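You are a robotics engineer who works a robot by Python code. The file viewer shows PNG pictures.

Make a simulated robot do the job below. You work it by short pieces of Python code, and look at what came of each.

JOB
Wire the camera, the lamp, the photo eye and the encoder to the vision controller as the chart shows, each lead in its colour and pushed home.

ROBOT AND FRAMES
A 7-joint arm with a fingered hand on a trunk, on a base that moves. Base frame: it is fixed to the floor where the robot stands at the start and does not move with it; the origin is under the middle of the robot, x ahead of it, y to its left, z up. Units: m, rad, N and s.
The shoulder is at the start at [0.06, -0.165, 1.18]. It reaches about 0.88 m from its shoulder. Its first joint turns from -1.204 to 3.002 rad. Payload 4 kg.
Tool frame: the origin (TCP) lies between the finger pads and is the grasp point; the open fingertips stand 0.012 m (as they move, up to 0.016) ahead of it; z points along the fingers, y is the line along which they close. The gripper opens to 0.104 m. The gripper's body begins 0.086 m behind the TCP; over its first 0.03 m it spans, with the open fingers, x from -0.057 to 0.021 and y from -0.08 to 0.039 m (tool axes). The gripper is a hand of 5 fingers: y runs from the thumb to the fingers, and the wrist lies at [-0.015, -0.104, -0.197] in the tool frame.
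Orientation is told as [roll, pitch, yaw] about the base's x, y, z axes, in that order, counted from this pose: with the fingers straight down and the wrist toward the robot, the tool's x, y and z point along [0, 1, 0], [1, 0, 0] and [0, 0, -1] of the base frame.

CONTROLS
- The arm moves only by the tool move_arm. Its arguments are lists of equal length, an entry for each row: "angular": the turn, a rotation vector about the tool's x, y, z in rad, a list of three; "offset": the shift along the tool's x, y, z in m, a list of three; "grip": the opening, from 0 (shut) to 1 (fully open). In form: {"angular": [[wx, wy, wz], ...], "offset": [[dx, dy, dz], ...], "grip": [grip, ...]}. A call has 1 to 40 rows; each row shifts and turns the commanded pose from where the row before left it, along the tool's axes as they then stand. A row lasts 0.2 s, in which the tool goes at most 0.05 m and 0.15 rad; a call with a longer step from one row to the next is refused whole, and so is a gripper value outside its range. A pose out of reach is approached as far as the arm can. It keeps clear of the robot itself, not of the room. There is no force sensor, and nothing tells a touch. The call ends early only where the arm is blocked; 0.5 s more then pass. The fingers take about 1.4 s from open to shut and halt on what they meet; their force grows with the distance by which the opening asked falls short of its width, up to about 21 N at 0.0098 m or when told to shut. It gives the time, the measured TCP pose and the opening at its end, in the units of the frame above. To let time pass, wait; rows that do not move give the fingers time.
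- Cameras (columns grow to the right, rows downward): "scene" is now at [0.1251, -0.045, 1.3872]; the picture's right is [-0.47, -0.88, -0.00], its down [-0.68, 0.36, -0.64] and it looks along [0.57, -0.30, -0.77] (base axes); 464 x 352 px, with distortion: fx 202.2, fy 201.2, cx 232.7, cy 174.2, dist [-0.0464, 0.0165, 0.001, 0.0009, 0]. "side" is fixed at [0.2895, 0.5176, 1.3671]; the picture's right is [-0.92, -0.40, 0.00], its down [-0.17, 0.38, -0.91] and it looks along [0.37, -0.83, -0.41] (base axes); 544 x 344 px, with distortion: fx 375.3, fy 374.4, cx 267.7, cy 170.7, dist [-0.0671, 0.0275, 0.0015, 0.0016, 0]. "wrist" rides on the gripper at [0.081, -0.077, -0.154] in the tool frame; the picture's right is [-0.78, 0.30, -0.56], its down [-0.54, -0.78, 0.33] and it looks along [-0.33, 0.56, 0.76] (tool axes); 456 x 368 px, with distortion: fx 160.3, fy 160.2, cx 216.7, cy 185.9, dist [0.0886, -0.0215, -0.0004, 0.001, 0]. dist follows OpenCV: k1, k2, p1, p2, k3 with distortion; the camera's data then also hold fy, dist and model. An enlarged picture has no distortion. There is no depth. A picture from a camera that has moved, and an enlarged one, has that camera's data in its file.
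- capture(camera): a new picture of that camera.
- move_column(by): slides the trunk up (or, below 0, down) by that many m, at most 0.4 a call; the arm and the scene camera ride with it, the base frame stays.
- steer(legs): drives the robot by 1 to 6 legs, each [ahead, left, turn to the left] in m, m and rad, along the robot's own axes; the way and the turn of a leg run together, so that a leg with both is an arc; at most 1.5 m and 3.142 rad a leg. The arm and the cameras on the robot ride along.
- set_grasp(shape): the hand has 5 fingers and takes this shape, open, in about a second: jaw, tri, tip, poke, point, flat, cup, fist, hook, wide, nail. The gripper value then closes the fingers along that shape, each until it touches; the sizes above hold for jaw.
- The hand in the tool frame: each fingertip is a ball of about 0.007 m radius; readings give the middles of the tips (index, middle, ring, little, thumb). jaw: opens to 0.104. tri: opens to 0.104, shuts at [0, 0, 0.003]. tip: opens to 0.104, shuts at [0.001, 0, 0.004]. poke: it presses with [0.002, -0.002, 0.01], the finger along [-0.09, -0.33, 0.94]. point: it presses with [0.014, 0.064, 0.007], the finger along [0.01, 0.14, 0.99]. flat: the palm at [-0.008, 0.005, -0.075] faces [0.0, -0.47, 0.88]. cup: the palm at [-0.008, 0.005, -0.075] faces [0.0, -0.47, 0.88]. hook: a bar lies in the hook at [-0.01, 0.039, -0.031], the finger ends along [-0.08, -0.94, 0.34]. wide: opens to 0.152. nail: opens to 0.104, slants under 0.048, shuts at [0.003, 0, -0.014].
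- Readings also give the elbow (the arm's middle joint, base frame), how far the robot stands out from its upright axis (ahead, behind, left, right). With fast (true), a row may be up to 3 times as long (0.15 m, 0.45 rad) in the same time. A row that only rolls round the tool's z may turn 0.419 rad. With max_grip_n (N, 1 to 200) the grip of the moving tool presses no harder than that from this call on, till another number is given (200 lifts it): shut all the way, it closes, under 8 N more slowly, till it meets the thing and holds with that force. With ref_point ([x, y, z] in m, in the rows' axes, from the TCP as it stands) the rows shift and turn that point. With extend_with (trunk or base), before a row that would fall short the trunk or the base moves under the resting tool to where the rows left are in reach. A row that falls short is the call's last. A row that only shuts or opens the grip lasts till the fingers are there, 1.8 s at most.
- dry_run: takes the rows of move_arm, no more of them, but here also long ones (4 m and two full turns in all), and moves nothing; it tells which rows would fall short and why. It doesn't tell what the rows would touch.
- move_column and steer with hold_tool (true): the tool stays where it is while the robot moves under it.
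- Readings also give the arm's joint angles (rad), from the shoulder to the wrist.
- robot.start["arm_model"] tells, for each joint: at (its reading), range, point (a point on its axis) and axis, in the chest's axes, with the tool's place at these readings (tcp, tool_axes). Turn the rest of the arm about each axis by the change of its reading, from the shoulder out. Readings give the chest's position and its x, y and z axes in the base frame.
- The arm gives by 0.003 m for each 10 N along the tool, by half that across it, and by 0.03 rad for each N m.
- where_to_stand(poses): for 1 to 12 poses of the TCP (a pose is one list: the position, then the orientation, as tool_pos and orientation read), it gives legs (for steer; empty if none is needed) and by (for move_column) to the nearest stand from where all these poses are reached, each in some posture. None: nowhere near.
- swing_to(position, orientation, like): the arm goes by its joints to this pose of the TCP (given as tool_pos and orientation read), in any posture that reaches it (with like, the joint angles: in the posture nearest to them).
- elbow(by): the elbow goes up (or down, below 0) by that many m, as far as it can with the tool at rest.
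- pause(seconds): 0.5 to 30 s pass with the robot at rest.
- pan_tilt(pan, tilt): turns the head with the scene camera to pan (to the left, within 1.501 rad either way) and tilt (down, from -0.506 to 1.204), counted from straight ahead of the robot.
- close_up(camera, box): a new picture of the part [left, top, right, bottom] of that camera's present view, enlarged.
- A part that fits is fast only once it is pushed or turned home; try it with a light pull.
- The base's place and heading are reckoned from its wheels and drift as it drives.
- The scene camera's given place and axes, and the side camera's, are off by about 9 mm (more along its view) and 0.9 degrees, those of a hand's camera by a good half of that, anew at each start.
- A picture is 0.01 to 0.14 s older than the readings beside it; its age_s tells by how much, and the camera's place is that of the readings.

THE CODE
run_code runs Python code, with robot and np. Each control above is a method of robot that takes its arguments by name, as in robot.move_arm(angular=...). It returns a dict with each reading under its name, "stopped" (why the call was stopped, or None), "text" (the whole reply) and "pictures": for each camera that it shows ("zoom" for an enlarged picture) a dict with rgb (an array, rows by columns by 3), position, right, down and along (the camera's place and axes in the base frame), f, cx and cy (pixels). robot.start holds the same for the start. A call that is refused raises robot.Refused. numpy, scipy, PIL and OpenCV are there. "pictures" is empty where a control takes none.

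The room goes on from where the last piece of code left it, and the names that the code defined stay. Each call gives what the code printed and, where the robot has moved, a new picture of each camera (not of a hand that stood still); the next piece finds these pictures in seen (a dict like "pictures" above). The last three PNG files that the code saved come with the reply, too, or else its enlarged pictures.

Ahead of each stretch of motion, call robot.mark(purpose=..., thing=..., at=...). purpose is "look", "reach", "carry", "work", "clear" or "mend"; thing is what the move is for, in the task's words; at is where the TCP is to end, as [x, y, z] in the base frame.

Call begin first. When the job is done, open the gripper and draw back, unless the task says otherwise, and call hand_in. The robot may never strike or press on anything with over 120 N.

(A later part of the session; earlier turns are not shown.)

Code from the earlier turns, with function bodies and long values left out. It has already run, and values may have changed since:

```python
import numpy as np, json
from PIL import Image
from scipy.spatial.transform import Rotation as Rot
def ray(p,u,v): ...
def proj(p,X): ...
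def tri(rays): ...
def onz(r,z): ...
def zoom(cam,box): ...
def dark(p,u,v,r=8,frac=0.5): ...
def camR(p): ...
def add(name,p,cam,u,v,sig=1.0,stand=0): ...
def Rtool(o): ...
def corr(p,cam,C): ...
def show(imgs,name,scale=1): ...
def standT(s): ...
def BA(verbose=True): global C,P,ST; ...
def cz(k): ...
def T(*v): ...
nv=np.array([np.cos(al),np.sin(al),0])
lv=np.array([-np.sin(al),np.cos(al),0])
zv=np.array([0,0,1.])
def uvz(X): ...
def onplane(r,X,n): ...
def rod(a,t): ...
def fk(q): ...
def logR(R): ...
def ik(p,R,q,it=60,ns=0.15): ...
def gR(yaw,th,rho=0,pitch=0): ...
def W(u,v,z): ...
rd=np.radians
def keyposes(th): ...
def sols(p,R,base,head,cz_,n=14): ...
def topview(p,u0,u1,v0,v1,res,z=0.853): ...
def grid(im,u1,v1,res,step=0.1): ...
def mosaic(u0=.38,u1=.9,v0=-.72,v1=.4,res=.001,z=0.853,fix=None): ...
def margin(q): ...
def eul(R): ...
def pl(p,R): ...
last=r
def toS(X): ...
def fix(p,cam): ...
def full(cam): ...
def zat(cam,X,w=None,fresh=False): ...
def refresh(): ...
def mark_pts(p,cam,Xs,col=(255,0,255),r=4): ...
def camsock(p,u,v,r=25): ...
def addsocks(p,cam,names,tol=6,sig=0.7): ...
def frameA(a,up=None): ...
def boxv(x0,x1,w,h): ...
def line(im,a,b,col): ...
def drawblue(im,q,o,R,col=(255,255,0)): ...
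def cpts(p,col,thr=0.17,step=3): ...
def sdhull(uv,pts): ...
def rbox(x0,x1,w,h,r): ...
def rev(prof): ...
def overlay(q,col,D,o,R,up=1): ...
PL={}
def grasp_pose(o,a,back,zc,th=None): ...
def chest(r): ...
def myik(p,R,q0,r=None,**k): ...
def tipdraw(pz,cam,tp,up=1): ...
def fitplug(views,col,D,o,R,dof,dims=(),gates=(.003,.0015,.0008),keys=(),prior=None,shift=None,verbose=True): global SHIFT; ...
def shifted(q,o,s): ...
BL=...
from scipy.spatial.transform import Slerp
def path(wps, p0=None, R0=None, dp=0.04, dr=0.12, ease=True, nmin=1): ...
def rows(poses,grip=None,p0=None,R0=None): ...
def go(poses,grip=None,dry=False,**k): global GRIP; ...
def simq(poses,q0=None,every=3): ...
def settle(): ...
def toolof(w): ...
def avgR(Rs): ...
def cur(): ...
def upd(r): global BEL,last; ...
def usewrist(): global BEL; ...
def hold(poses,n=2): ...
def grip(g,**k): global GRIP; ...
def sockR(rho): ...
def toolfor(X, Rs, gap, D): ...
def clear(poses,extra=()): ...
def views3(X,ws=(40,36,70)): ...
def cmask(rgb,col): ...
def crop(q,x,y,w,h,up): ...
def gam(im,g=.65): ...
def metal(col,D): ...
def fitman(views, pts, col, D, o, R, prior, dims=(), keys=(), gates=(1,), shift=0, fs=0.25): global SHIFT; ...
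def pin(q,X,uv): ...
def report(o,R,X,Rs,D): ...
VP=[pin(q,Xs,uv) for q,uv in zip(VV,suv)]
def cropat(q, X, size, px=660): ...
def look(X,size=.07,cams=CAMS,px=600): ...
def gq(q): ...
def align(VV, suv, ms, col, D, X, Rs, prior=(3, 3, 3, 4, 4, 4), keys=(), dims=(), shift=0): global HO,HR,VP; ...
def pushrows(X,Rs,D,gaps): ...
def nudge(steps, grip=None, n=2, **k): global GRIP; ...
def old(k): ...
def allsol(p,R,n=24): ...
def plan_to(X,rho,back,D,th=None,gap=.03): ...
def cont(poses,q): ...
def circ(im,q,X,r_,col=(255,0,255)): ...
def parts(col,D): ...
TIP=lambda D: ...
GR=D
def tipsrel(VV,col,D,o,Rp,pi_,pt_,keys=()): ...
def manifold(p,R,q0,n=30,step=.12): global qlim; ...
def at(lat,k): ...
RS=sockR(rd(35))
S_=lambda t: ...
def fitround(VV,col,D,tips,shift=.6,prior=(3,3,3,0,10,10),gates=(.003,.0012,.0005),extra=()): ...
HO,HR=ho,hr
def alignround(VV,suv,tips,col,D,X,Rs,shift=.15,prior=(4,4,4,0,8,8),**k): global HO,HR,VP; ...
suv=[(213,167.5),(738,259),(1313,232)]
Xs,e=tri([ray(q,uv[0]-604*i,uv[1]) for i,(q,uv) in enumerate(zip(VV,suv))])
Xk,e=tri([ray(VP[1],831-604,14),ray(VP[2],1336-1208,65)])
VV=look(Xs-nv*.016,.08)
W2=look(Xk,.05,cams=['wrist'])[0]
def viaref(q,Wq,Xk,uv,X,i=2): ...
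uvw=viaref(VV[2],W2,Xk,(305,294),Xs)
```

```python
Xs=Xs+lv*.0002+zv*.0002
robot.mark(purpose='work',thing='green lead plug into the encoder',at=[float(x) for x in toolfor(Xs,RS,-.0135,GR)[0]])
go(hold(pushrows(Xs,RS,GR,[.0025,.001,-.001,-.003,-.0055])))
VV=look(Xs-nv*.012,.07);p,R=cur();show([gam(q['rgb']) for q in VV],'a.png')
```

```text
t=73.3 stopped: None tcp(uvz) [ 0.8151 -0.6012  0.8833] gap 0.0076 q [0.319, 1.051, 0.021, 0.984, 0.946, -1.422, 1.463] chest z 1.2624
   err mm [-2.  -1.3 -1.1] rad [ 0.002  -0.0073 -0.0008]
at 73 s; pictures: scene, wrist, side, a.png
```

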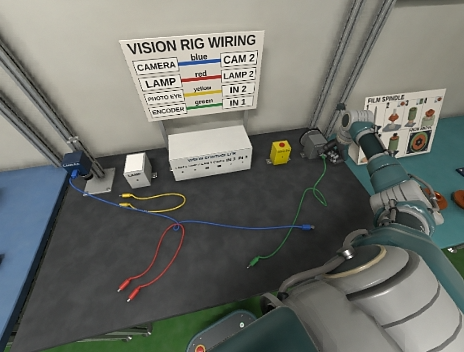

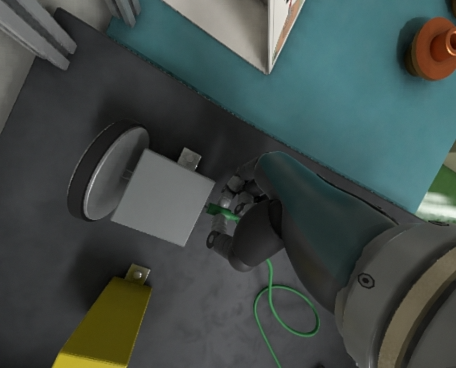

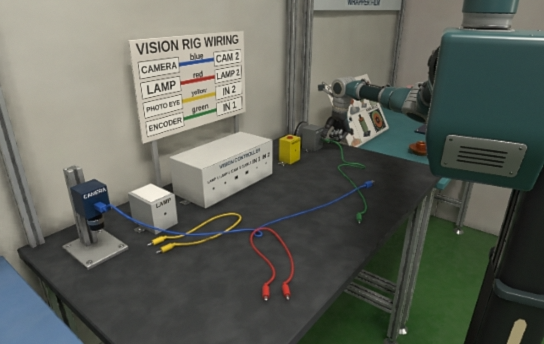

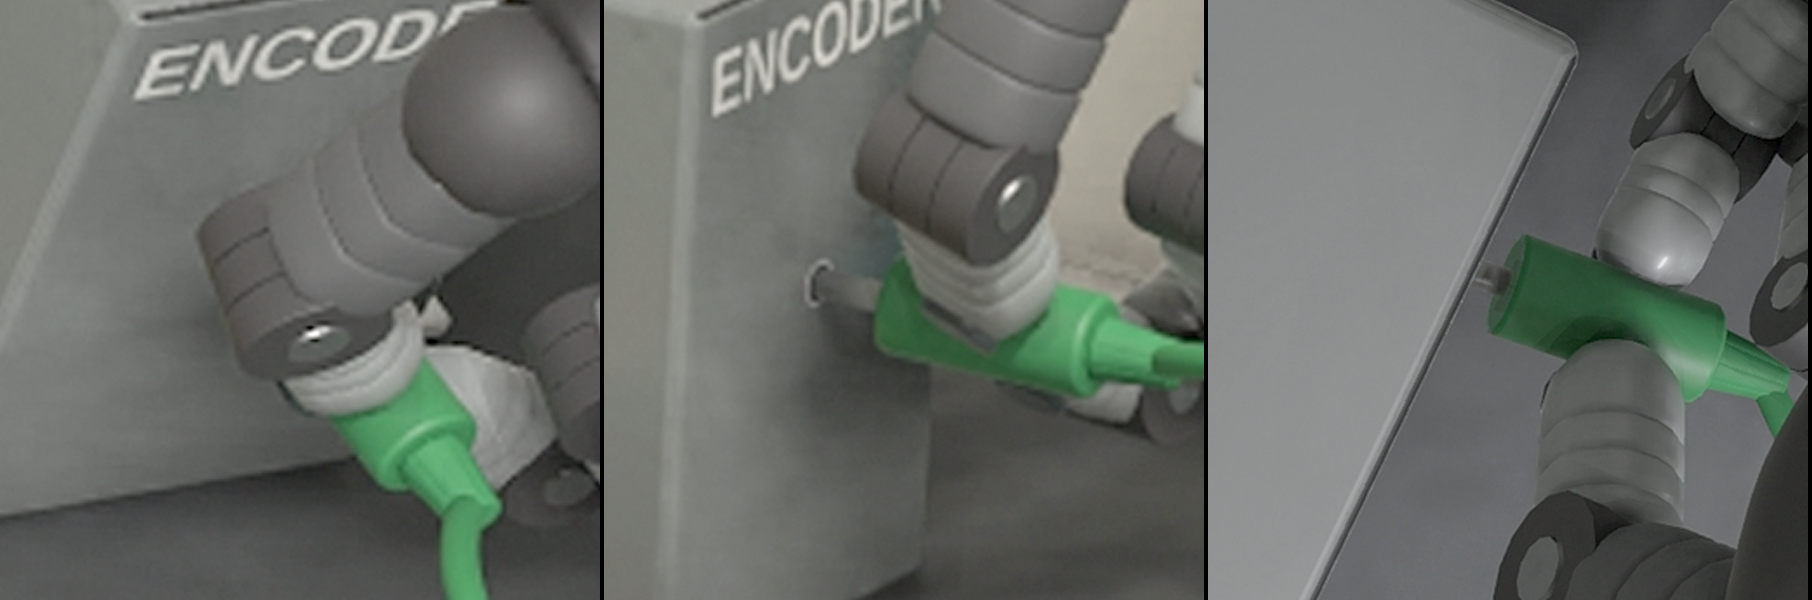

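```python
W2=look(Xk,.05,cams=['wrist'])[0]
def corner_in(q): return proj(q,Xk)[0]
uvw=viaref(VV[2],VV[2],Xk,(1575-1208,52),Xs);print(uvw,proj(VV[2],Xk)+[1208,0],proj(VV[0],Xs))
sv=(HO.copy(),HR.copy())
d0=np.array([245,227])-[242.7856,217.4697]
o,Rp=alignround(VV,[proj(VV[0],Xs)[0]+d0*8/7,(818,284),uvw],[None,None,None],'green',GR,Xs,RS,shift=.3,prior=(3,3,3,0,5,5),gates=(.003,.002,.001,.0005))
t=((Xs-o)@nv)/(Rp[:,0]@nv);print('axis at the mouth',uvz(o+Rp[:,0]*t-Xs)*1e3,'pinch point off axis',uvz(o-Rp[:,0]*.0155-Xs)*1e3)
```

```text
[1427.6577  255.375 ] [[1560.234    55.2323]] [[250.9846 229.3367]]
fit [(132, 0.2), (234, 0.19), (208, 0.25)] sd [0.22 0.31 0.23 0.33 0.36] shift [[0.3, 0.0], [-0.3, 0.1], [0.1, 0.2]]
in hand [ 0.0181 -0.003  -0.0092] axis [ 0.9705 -0.102   0.2184] theta 12.7 yaw -5.9
tip rel. socket (along,left,up) mm [ 2.53 -0.13  1.03] axis yaw/pitch deg [3.8 2. ] rot err [ 0.2 -2.   3.8]
axis at the mouth [-0.     -0.2974  0.9376] pinch point off axis [-26.0051  -2.0259   0.0315]
at 73 s; pictures: fit.png
```

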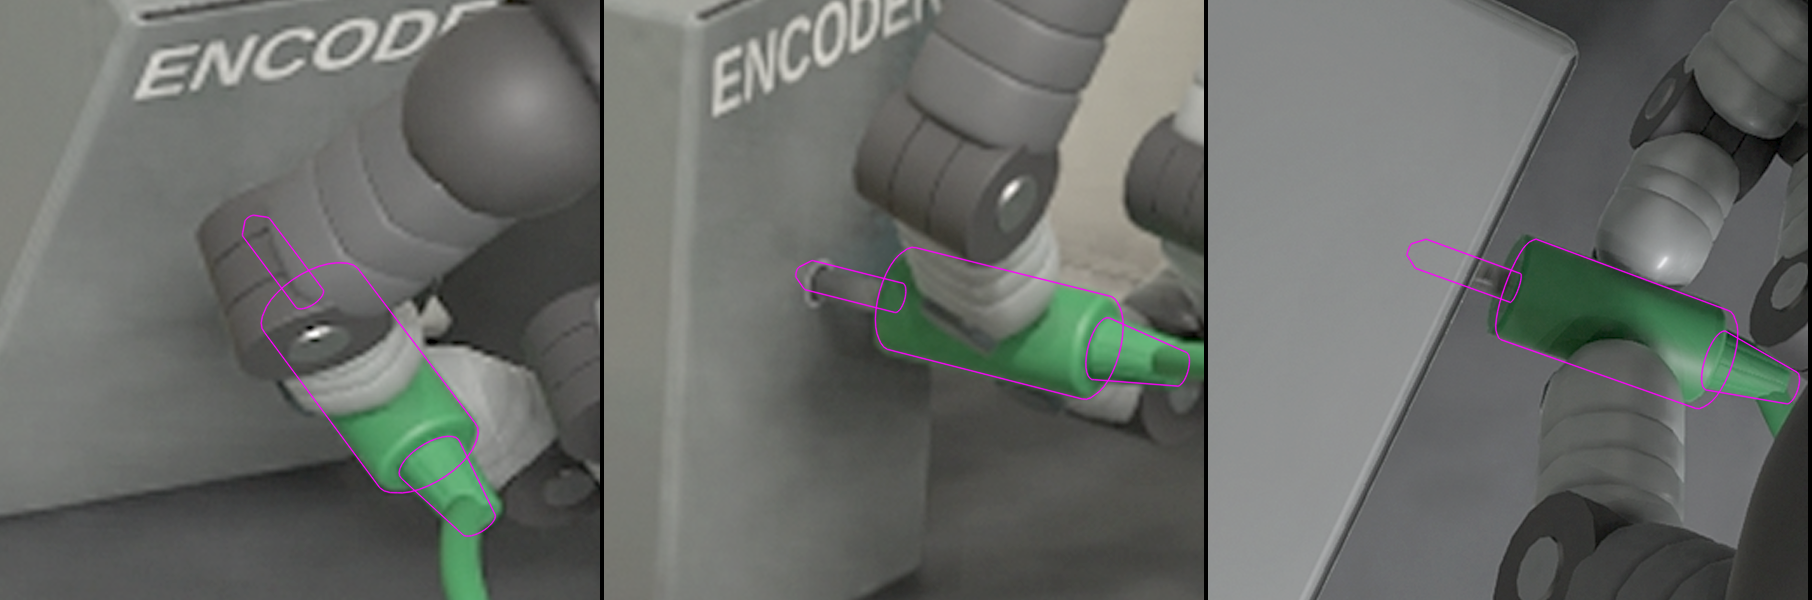

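```python
nudge([lv*.0009+zv*.0005,lv*.0008+zv*.0004,nv*.001,nv*.002,nv*.002],max_grip_n=14);print(last['fingertips'][0],last['fingertips'][4])
VV=look(Xs-nv*.012,.07);p,R=cur();show([gam(q['rgb']) for q in VV],'a.png')
```

```text
t=75.2 stopped: None tcp(uvz) [ 0.8206 -0.5982  0.8861] gap 0.005 q [0.353, 1.044, 0.003, 0.969, 0.934, -1.428, 1.461] chest z 1.2625
[0.0027, 0.0091, -0.0134] [0.0028, -0.0125, -0.0144]
at 75 s; pictures: scene, wrist, side, a.png
```

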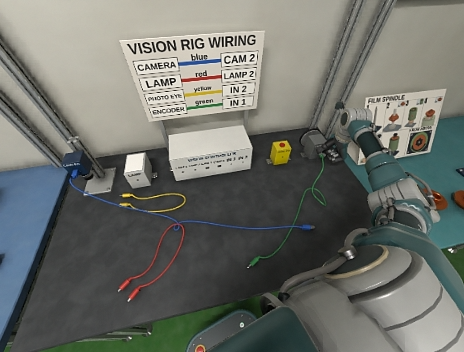

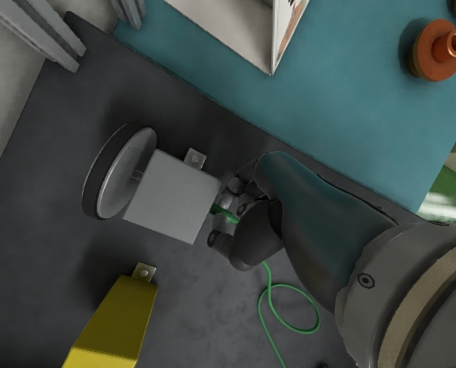

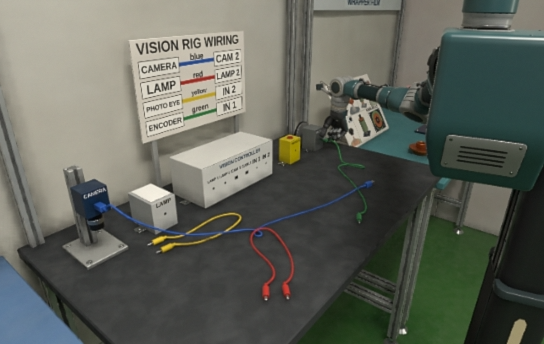

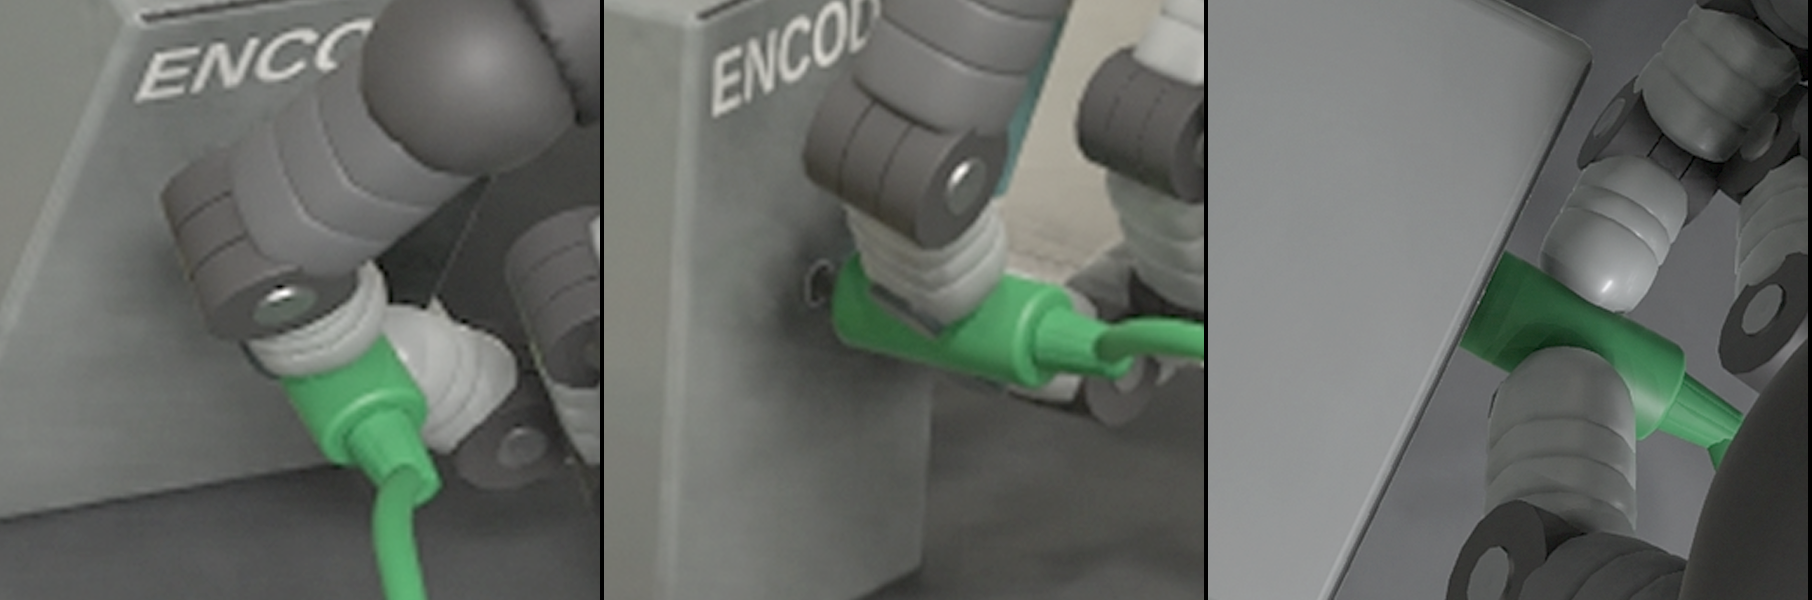

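```python
def insock(VV,col,D,X,depth,shift=(1.,.6,1.5)):
    o0=X+nv*(depth-D['sl'])
    o,Rp,_=fitman(VV,[cpts(q,col) for q in VV],col,D,o0,sockR(0),[2,.3,.3,0,5,5],gates=(.004,.002,.0008),shift=shift,fs=.4)
    print('body front to face mm %.1f'%((X-o)@nv*1e3),'yaw/pitch deg',np.degrees([Rp[:,0]@lv,Rp[:,0]@zv]).round(1))
    show([overlay(gq(shifted(q,o,s)),col,D,o,Rp) for q,s in zip(VV,SHIFT)],'fit.png');return o,Rp
VP=[VV[0],pin(VV[1],Xs,(818-604,284)),VV[2]]
o,Rp=insock(VP,'green',GR,Xs,.0087,shift=(1.5,.1,1.5))
```

```text
fit [(155, 0.33), (254, 0.3), (221, 0.33)] sd [0.29 0.28 0.19 0.52 0.49] shift [[0.5, 1.8], [0.0, -0.0], [0.7, 1.6]]
body front to face mm 5.9 yaw/pitch deg [-3.2 -1. ]
at 75 s; pictures: fit.png
```

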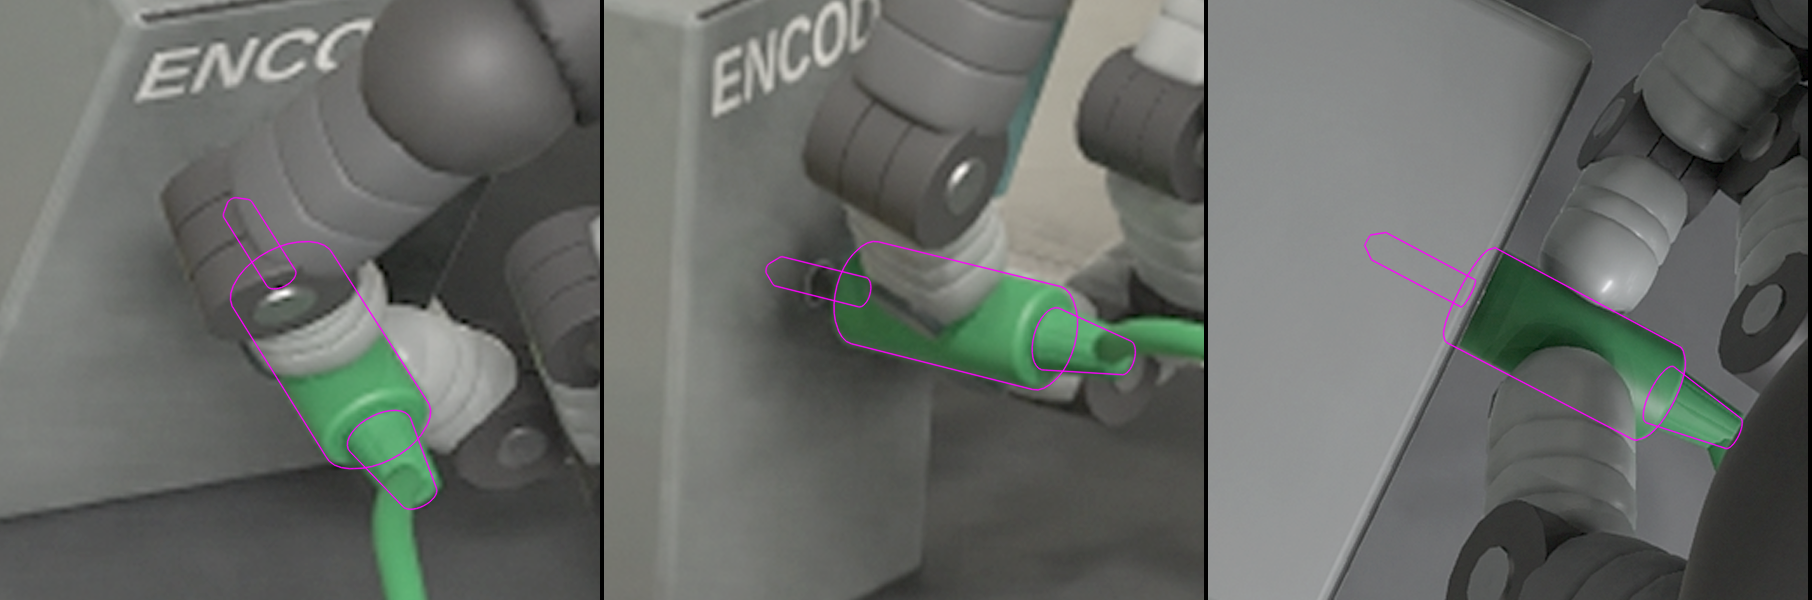

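```python
nudge([-lv*.001-zv*.0003+nv*.001,nv*.002,nv*.002,nv*.002,nv*.002],max_grip_n=200);print(last['fingertips'][0],last['fingertips'][4])
VV=look(Xs-nv*.012,.07);show([gam(q['rgb']) for q in VV],'a.png')
o,Rp=insock([VV[0],pin(VV[1],Xs,(818-604,284)),VV[2]],'green',GR,Xs,.012,shift=(1.5,.1,1.5))
```

```text
t=76.7 stopped: None tcp(uvz) [ 0.8256 -0.6002  0.8837] gap 0.0049 q [0.408, 1.03, -0.024, 0.918, 0.911, -1.424, 1.436] chest z 1.2629
[0.0038, 0.0094, -0.0131] [0.0022, -0.0125, -0.0144]
fit [(167, 0.35), (253, 0.27), (185, 0.36)] sd [0.29 0.28 0.2  0.55 0.58] shift [[0.5, 1.4], [0.0, -0.0], [-0.1, 0.5]]
body front to face mm 3.6 yaw/pitch deg [2.3 2.8]
at 77 s; pictures: scene, wrist, side, a.png, fit.png
```

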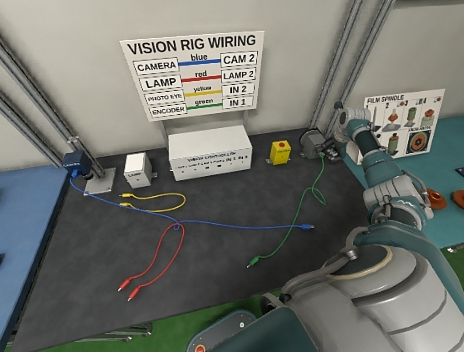

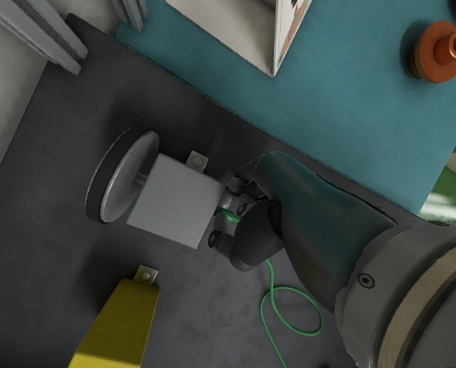

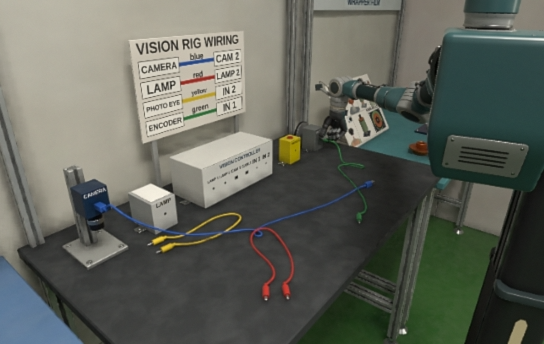

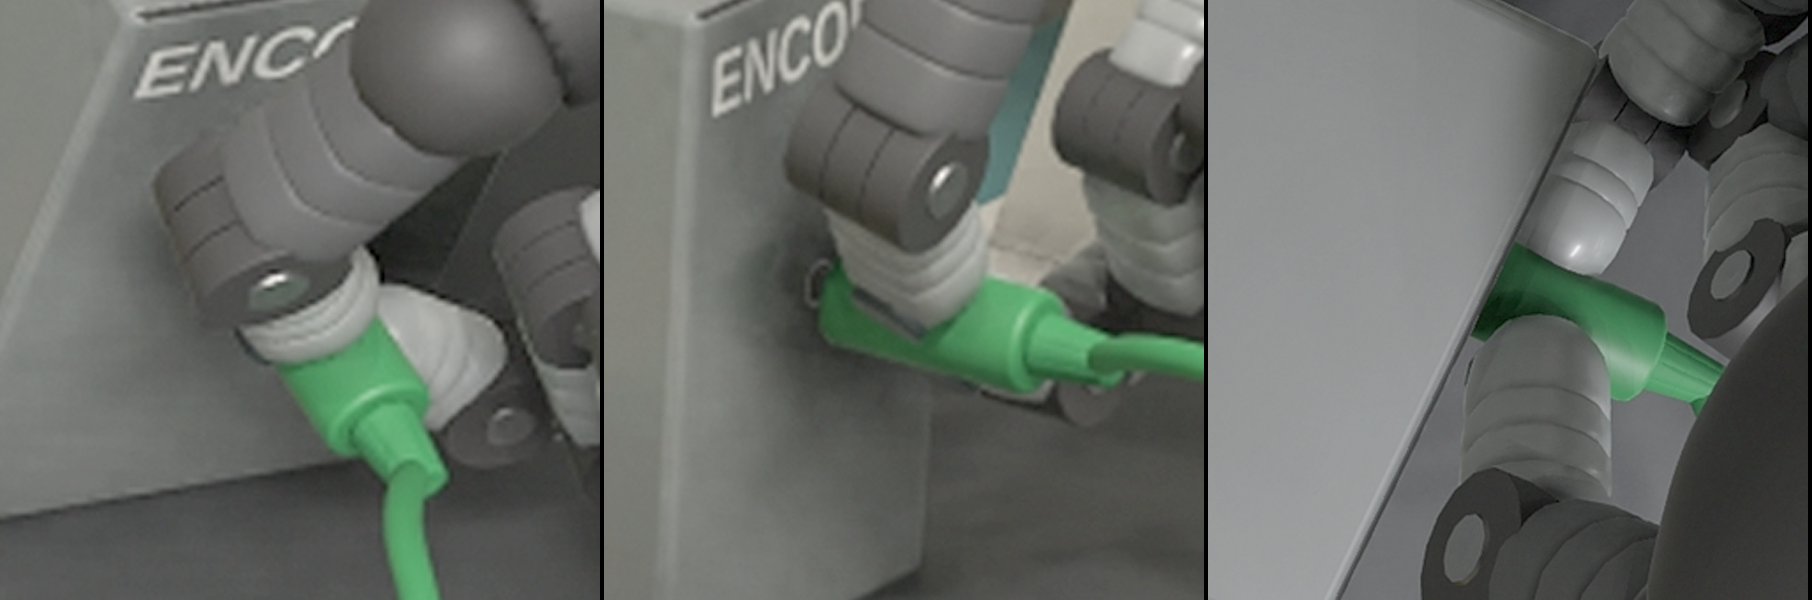

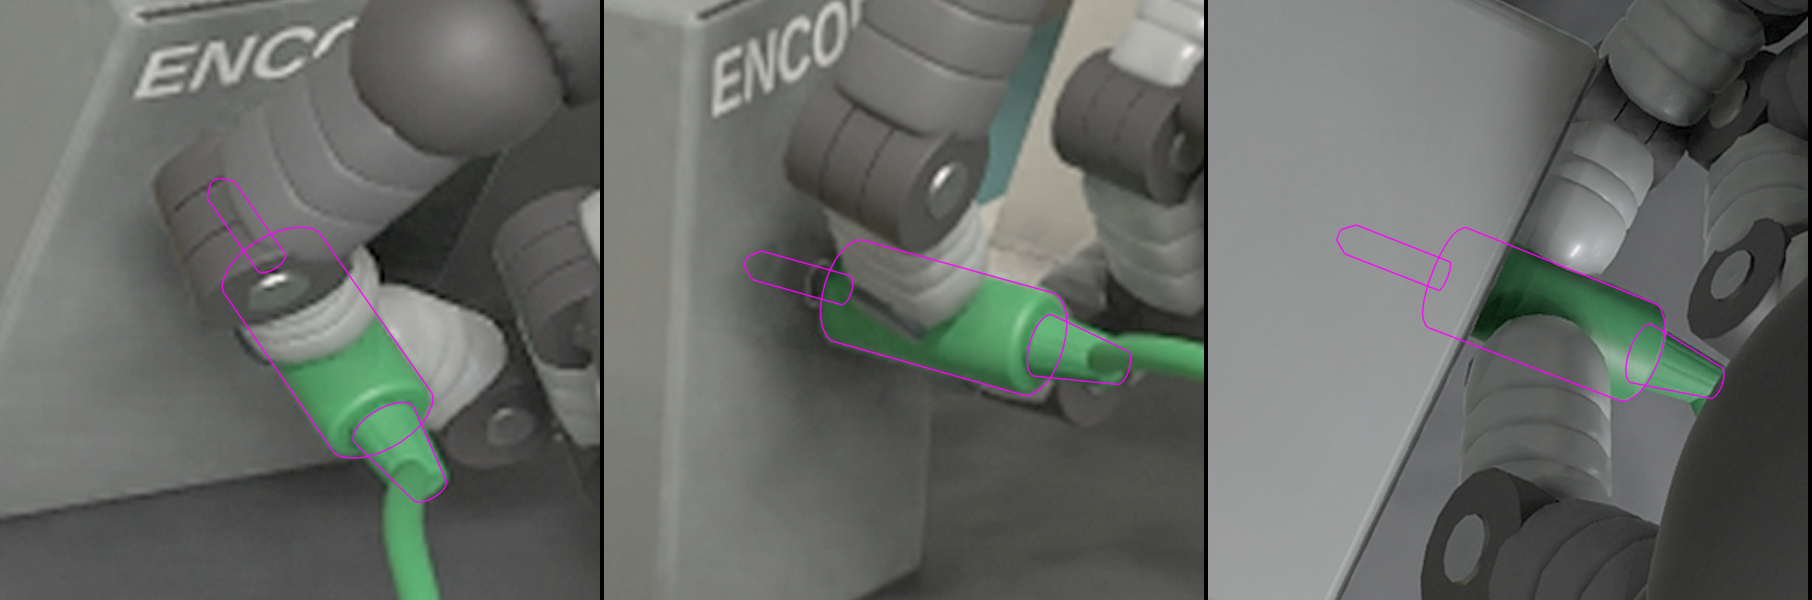

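```python
nudge([lv*.0005+zv*.0007,lv*.0005+zv*.0007+nv*.001,nv*.0015,nv*.0015]);print(last['fingertips'][0],last['fingertips'][4])
VV=look(Xs-nv*.012,.07);show([gam(q['rgb']) for q in VV],'a.png')
o,Rp=insock([VV[0],pin(VV[1],Xs,(818-604,284)),VV[2]],'green',GR,Xs,.012,shift=(1.5,.1,1.5))
```

```text
t=78.0 stopped: None tcp(uvz) [ 0.8298 -0.5996  0.8862] gap 0.0049 q [0.435, 1.025, -0.037, 0.901, 0.902, -1.426, 1.431] chest z 1.2637
[0.0038, 0.0094, -0.0131] [0.0022, -0.0125, -0.0144]
fit [(172, 0.33), (256, 0.32), (147, 0.31)] sd [0.3  0.27 0.19 0.55 0.62] shift [[0.2, 1.2], [-0.0, -0.0], [0.3, 0.9]]
body front to face mm -0.6 yaw/pitch deg [2.4 1. ]
at 78 s; pictures: scene, wrist, side, a.png, fit.png
```

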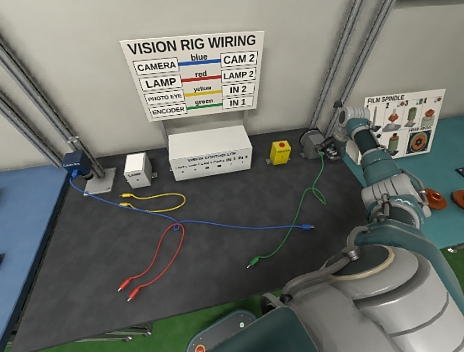

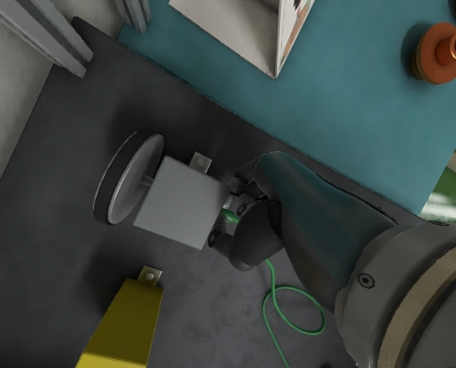

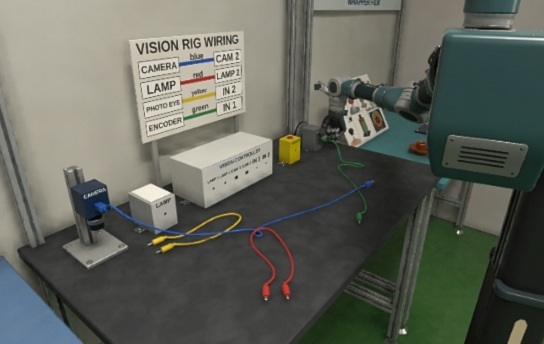

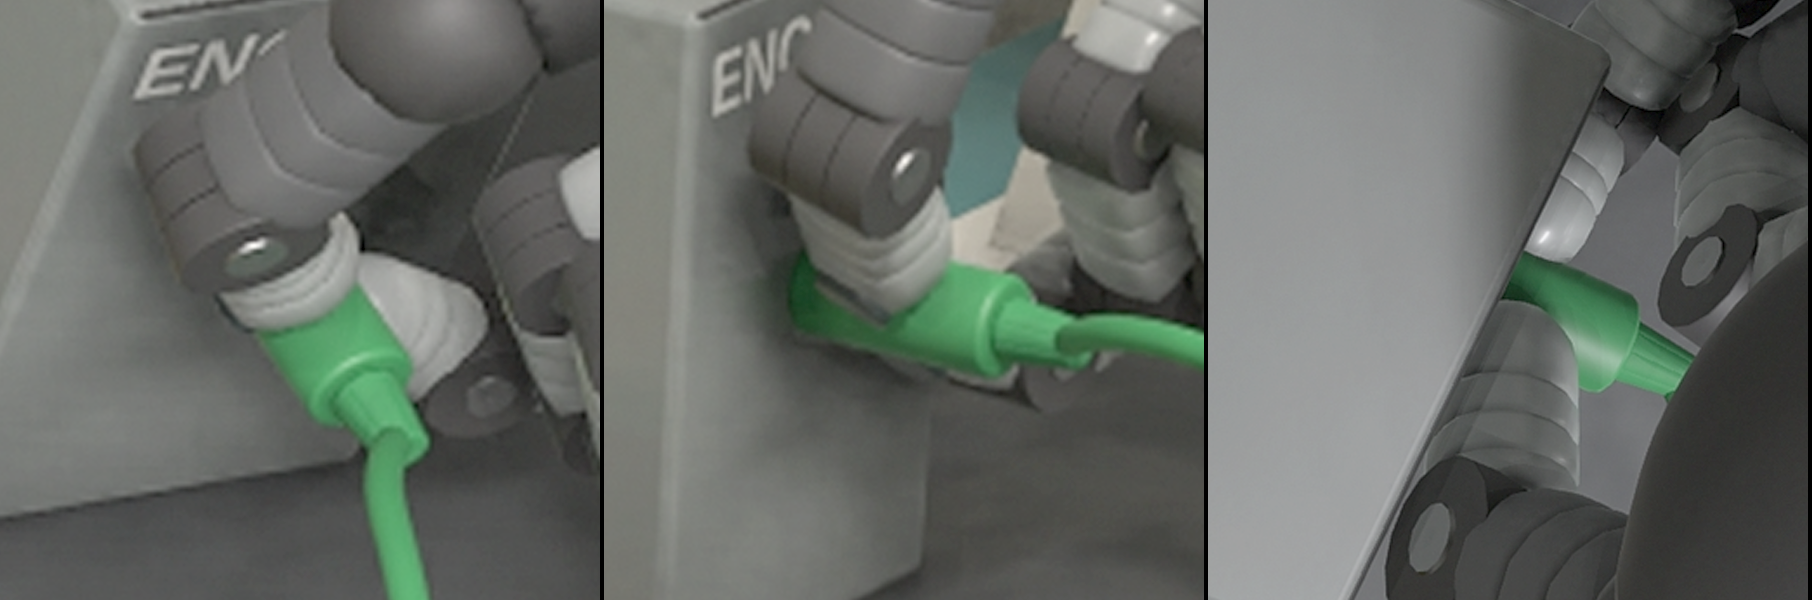

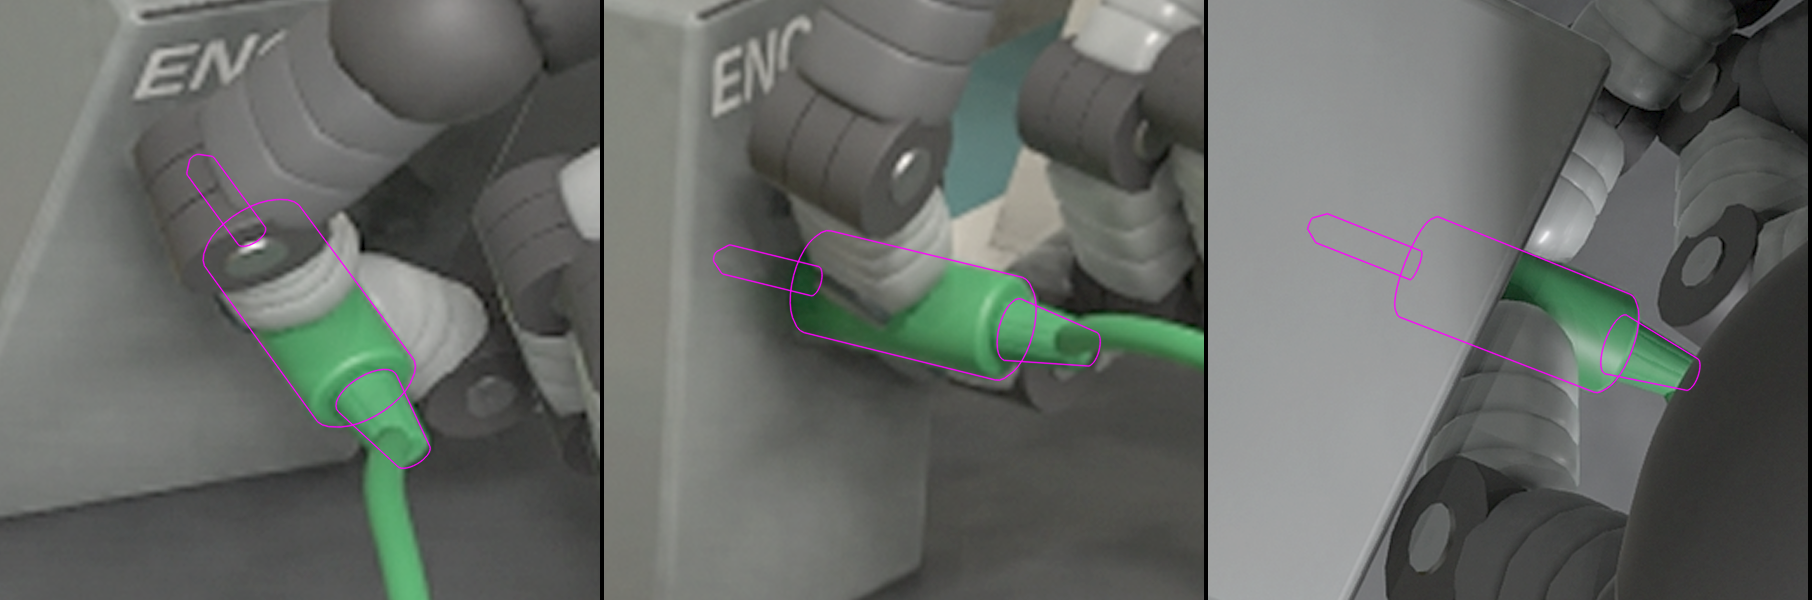

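```python
nudge([-nv*.003,-nv*.003,-nv*.0018])
VV=look(Xs-nv*.012,.07)
o,Rp=insock([VV[0],pin(VV[1],Xs,(818-604,284)),VV[2]],'green',GR,Xs,.013,shift=(1.5,.1,1.5))
M=mosaic(fix=fix);Image.fromarray(M).save('top.png')
```

```text
t=79.1 stopped: None tcp(uvz) [ 0.8272 -0.5992  0.8853] gap 0.0047 q [0.393, 1.035, -0.012, 0.937, 0.92, -1.428, 1.445] chest z 1.2635
fit [(171, 0.31), (256, 0.31), (162, 0.3)] sd [0.3  0.28 0.19 0.55 0.62] shift [[0.0, 1.1], [0.0, -0.0], [0.8, 0.8]]
body front to face mm -0.7 yaw/pitch deg [1.4 0.2]
at 79 s; pictures: scene, wrist, side, fit.png, top.png
```

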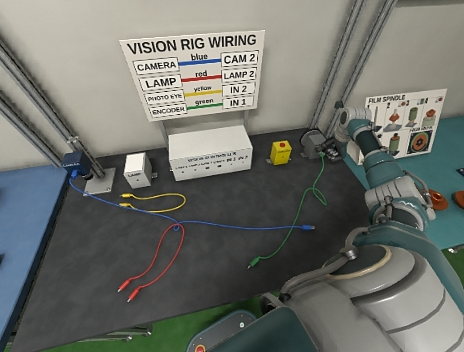

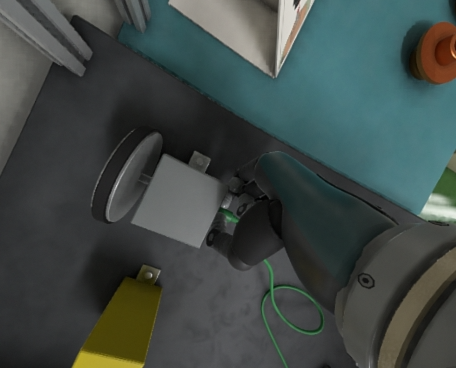

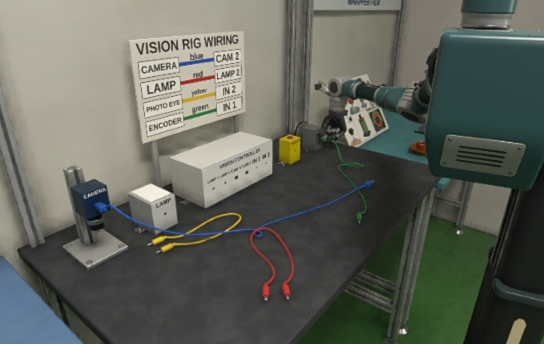

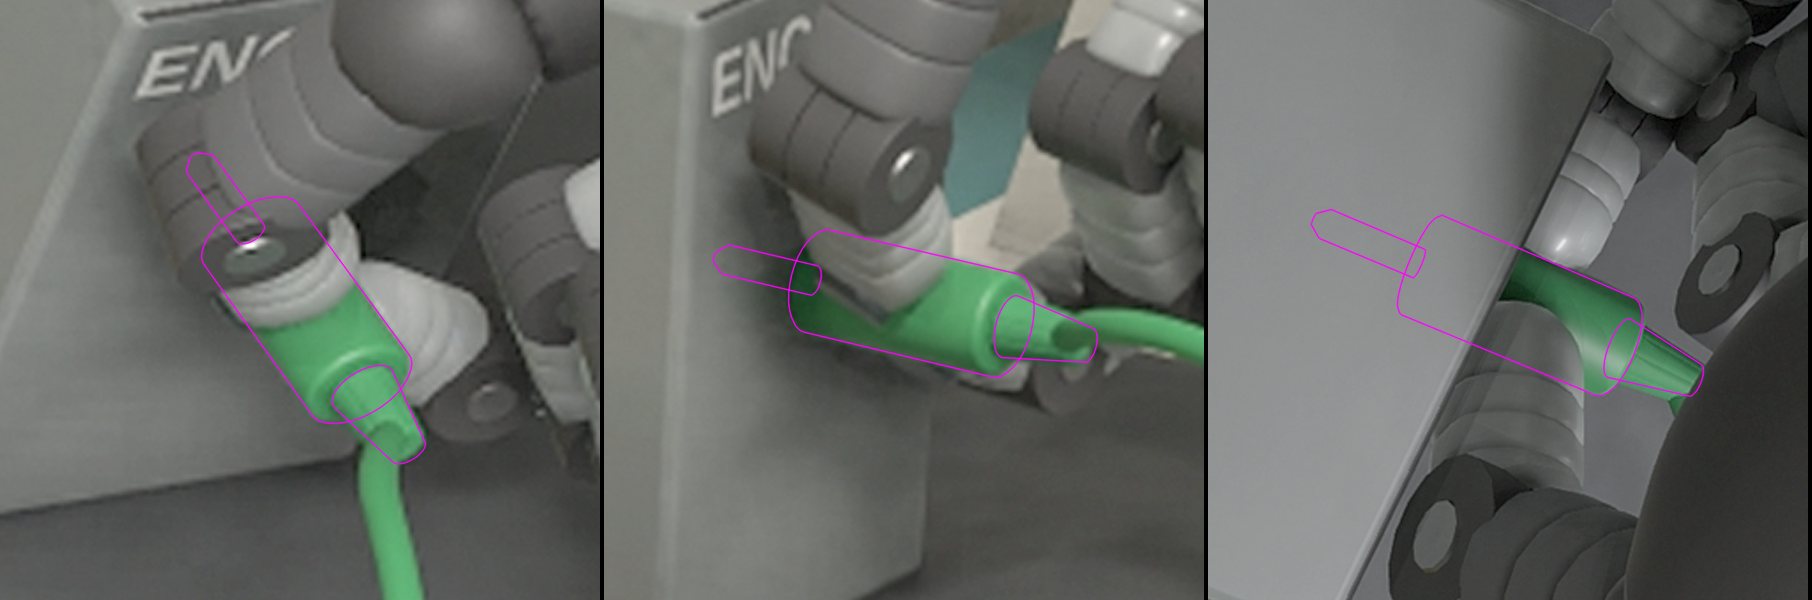

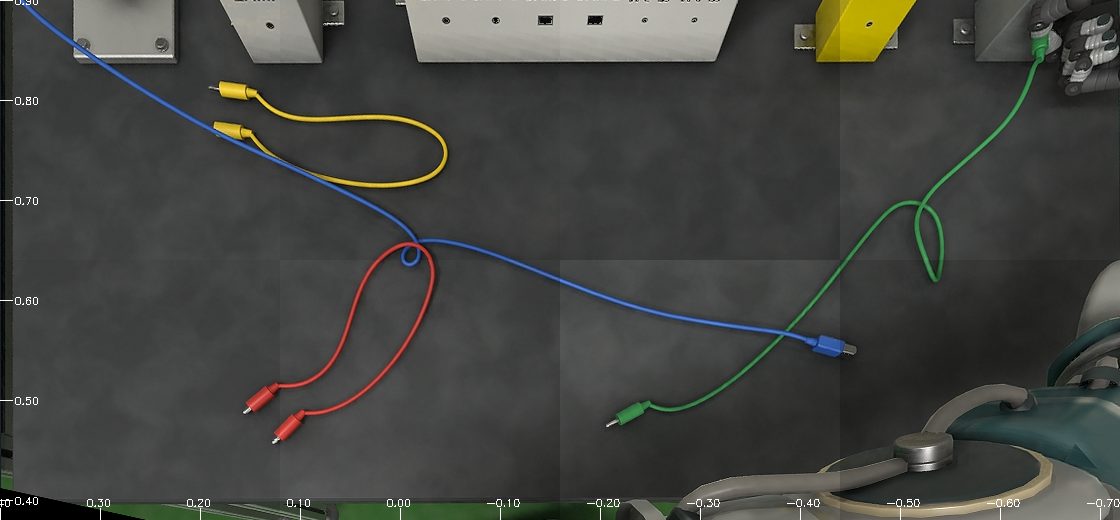

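```python
HANDT=[((-.015,-.104,-.197),.055),((-.015,-.05,-.13),.045),((.081,-.077,-.154),.025),((.012,.03,-.07),.012),((-.046,.02,-.06),.012),((-.048,.016,-.035),.009),((-.03,.025,-.025),.009),((-.012,.034,-.02),.009),((.005,.030,-.03),.009),((0,-.035,-.05),.02),((0,.011,.004),.008),((0,-.011,.003),.009)]
VB2=look(W(.552,-.428,.858),.07,cams=['scene','side'])
o0=W(.548,-.439,.8578);a0=np.array([np.cos(rd(-113)),np.sin(rd(-113)),0])
o,Rp,_=fitman(VB2,[cpts(q,'blue') for q in VB2],'blue',BL,o0,frameA(a0),[6,6,1,0,0,10],gates=(.008,.004,.002,.0007),shift=.7)
PL['b1']=(o,Rp);print(uvz(o),np.degrees(np.arctan2(Rp[1,0],Rp[0,0])));show([overlay(shifted(q,o,s),'blue',BL,o,Rp) for q,s in zip(VB2,SHIFT)],'a.png')
a=Rp[:,0];pg,Rg=grasp_pose(o,a,.0145,o[2]+.002,rd(30))
for dz in(0,.05,.09):
    fake=dict(last);fake['chest position']=list(np.array(last['chest position'])+[0,0,dz])
    for h in(0,.04,.07):
        q,e,ps=myik(pg+[0,0,h],Rg,[1,1.4,-1.5,1.8,-1.5,1.7,1.1],r=fake);print(dz,h,q.round(2),'%.3f %.2f'%(e,margin(q)))
p,R=cur();p1=p-R[:,2]*.03-nv*.008;p2=p1+zv*.07-nv*.06
q1,_,_=myik(p2,R,last['joint angles'],ns=0);qh_,e,_=myik(pg+[0,0,.06],Rg,[1,1.4,-1.5,1.8,-1.5,1.7,1.1]);print(q1.round(2),qh_.round(2))
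c,A=chest(last);poses=[]
for t in np.linspace(0,1,21):
    p_,R_,_,_=fk(q1+(qh_-q1)*t);poses.append((A@p_+c,A@R_))
print(np.array([uvz(x[0]) for x in poses[::2]]).round(2));HAND=HANDT;clear(poses)
```

```text
fit [(354, 0.2), (265, 0.18)] sd [0.82 0.67 0.73 0.32] shift [[0.3, 0.7], [-0.4, 0.1]]
[ 0.5492 -0.4372  0.8587] -120.68098365955296
0 0 [ 1.06  1.26 -1.69  1.77 -1.49  1.73  1.24] 0.000 0.28
0 0.04 [ 1.14  1.32 -1.69  1.85 -1.44  1.8   1.27] 0.000 0.20
0 0.07 [ 1.21  1.35 -1.68  1.9  -1.4   1.86  1.29] 0.000 0.14
0.05 0 [ 0.95  1.18 -1.68  1.65 -1.53  1.64  1.2 ] 0.000 0.36
0.05 0.04 [ 1.03  1.24 -1.69  1.75 -1.49  1.71  1.24] 0.000 0.30
0.05 0.07 [ 1.1   1.29 -1.69  1.82 -1.46  1.76  1.26] 0.000 0.24
0.09 0 [ 0.88  1.1  -1.67  1.54 -1.56  1.58  1.16] 0.000 0.42
0.09 0.04 [ 0.95  1.18 -1.68  1.65 -1.53  1.64  1.2 ] 0.000 0.36
0.09 0.07 [ 1.01  1.23 -1.69  1.73 -1.5   1.69  1.23] 0.000 0.31
[-0.23  1.22  0.5   1.31  1.15 -1.56  1.56] [ 1.19  1.34 -1.68  1.89 -1.42  1.84  1.29]
[[ 0.75 -0.62  0.98]
 [ 0.83 -0.62  0.99]
 [ 0.91 -0.59  1.03]
 [ 0.96 -0.52  1.07]
 [ 0.96 -0.41  1.1 ]
 [ 0.93 -0.3   1.09]
 [ 0.85 -0.22  1.05]
 [ 0.75 -0.2   0.99]
 [ 0.66 -0.24  0.94]
 [ 0.59 -0.32  0.91]
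 [ 0.55 -0.42  0.92]]
{'enc': (0.026, 2, 10), 'chart': (-0.009, 8, 6)}
at 79 s; pictures: a.png
```

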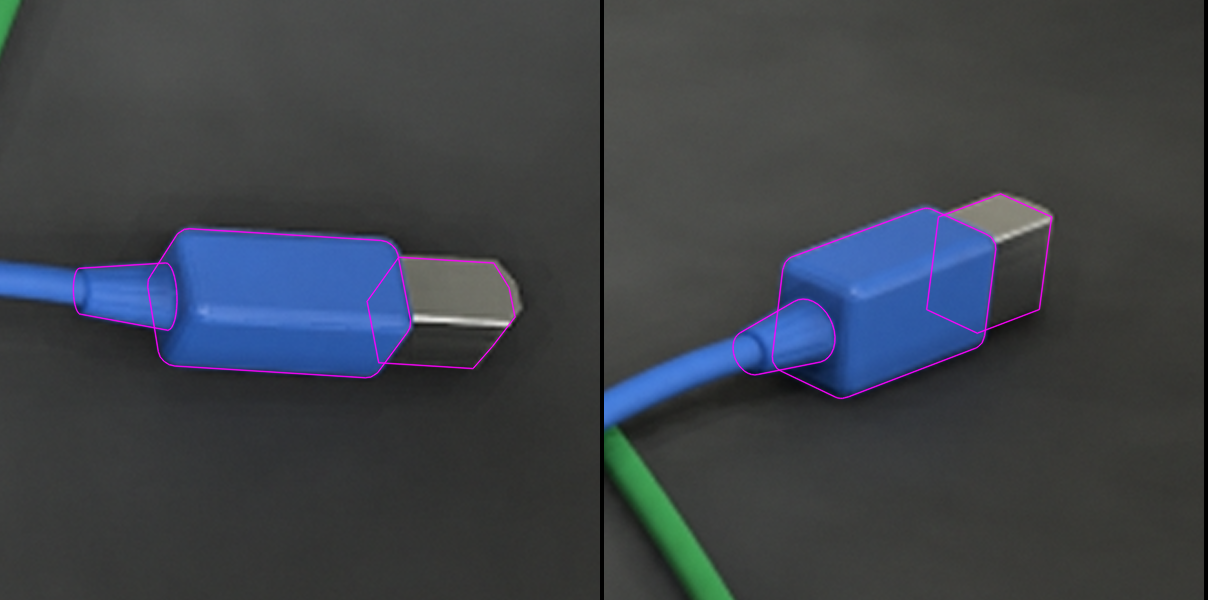

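```python
sl=Slerp([0,1],Rot.from_matrix([R,Rg]));S_=lambda t:sl(t).as_matrix()
ph=pg+[0,0,.028]
psA=path([(p1,R),(p2,S_(.05)),(W(.62,-.5,.97),S_(.55)),(ph,Rg)])
print(len(psA),robot.dry_run(**rows(psA))['text'])
for tt in(0,.3):
  for X in(W(.62,-.52,1.0),W(.58,-.48,1.0)):
    R1=S_(tt);q=np.array(last['joint angles'])
    for p_,R_ in path([(p1,R),(p2,R),(X,R1)]): q,e,_=myik(p_,R_,q,it=20,ns=0)
    poses=[]
    for t in np.linspace(0,1,21):
        p_,R_,_,_=fk(q+(qh_-q)*t);poses.append((A@p_+c,A@R_))
    U=np.array([uvz(x[0]) for x in poses]);print(tt,uvz(X),q.round(2),U.min(0).round(2),U.max(0).round(2));clear(poses)
```

```text
20 would fall short: row 18, 19, 20 (row 18: the arm would meet the robot's body; short by 0.011 m and 0.07 rad; another posture of the arm reaches the last pose; with extend_with the robot looks for a place from which the rows are in reach)
fingertips at the last pose, as now bent (base frame): [[0.42, -0.541, 0.905], [0.447, -0.517, 0.937], [0.457, -0.503, 0.935], [0.465, -0.493, 0.933], [0.438, -0.551, 0.906]]
0 [ 0.62 -0.52  1.  ] [-0.56  0.84  1.    2.02  1.04 -1.91  1.74] [ 0.55 -0.52  0.91] [ 0.89 -0.08  1.17]
{}
0 [ 0.58 -0.48  1.  ] [-0.61  0.73  1.04  2.22  1.04 -1.97  1.81] [ 0.55 -0.48  0.91] [ 0.86 -0.06  1.18]
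{}
0.3 [ 0.62 -0.52  1.  ] [-0.67  1.04  0.86  2.11  0.98 -2.01  2.53] [ 0.55 -0.52  0.91] [ 0.87 -0.1   1.13]
{}
0.3 [ 0.58 -0.48  1.  ] [-0.83  1.02  0.93  2.31  1.05 -2.01  2.69] [ 0.55 -0.48  0.91] [ 0.83 -0.08  1.13]
{}
at 79 s; pictures: scene, wrist, side
```

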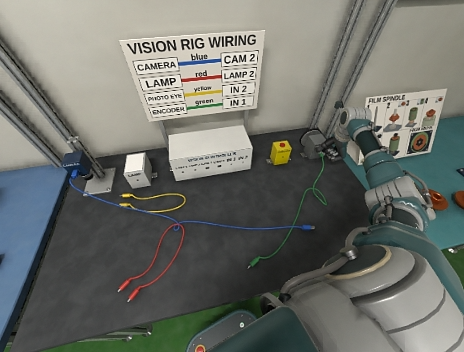

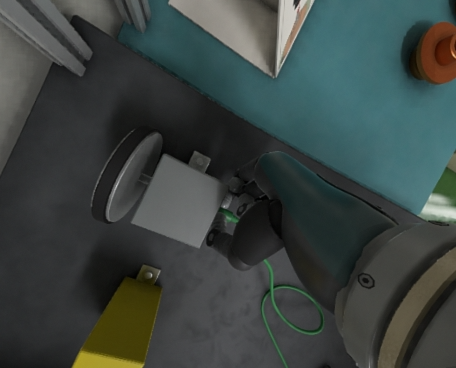

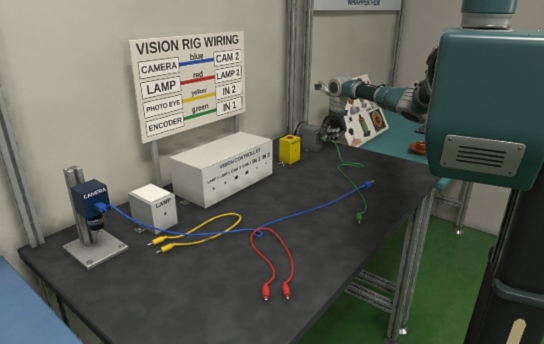

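```python
robot.mark(purpose='work',thing='green lead plug in the encoder',at=[float(x) for x in cur()[0]-nv*.0015])
nudge([-nv*.0015],n=1)
robot.mark(purpose='clear',thing='green lead plug at the encoder',at=[float(x) for x in p2])
p,R=cur()
ps_=[(p,R)]+path([(p-R[:,2]*.03-nv*.006,R),(W(.75,-.61,.975),R),(W(.62,-.52,1.01),S_(.15))])
r=go(ps_,grip=.24,dry=True)
if 'every row' in r['text']:
    go(ps_,grip=.24)
    VV=look(Xs-nv*.012,.07,cams=['scene','side']);o_,Rp_=insock([VV[0],pin(VV[1],Xs,(818-604,284))],'green',GR,Xs,.013,shift=(1.5,.1))
```

```text
t=79.6 stopped: None tcp(uvz) [ 0.8262 -0.599   0.8857] gap 0.0047 q [0.384, 1.037, -0.009, 0.944, 0.923, -1.428, 1.447] chest z 1.2635
every row is in reach
fingertips at the last pose, as now bent (base frame): [[0.459, -0.673, 1.018], [0.437, -0.671, 1.061], [0.423, -0.662, 1.065], [0.412, -0.656, 1.069], [0.469, -0.659, 1.03]]
t=83.0 stopped: None tcp(uvz) [ 0.6182 -0.5204  1.0118] gap 0.0254 q [-0.749, 0.993, 1.007, 2.101, 1.068, -1.897, 2.192] chest z 1.2648
   err mm [-1.9  0.1  1.8] rad [-0.0013  0.0052  0.0027]
fit [(299, 0.23), (334, 0.25)] sd [0.33 0.28 0.18 0.64 0.82] shift [[0.4, 1.1], [0.0, -0.0]]
body front to face mm -0.5 yaw/pitch deg [0.  0.8]
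at 83 s; pictures: scene, wrist, side, fit.png
```

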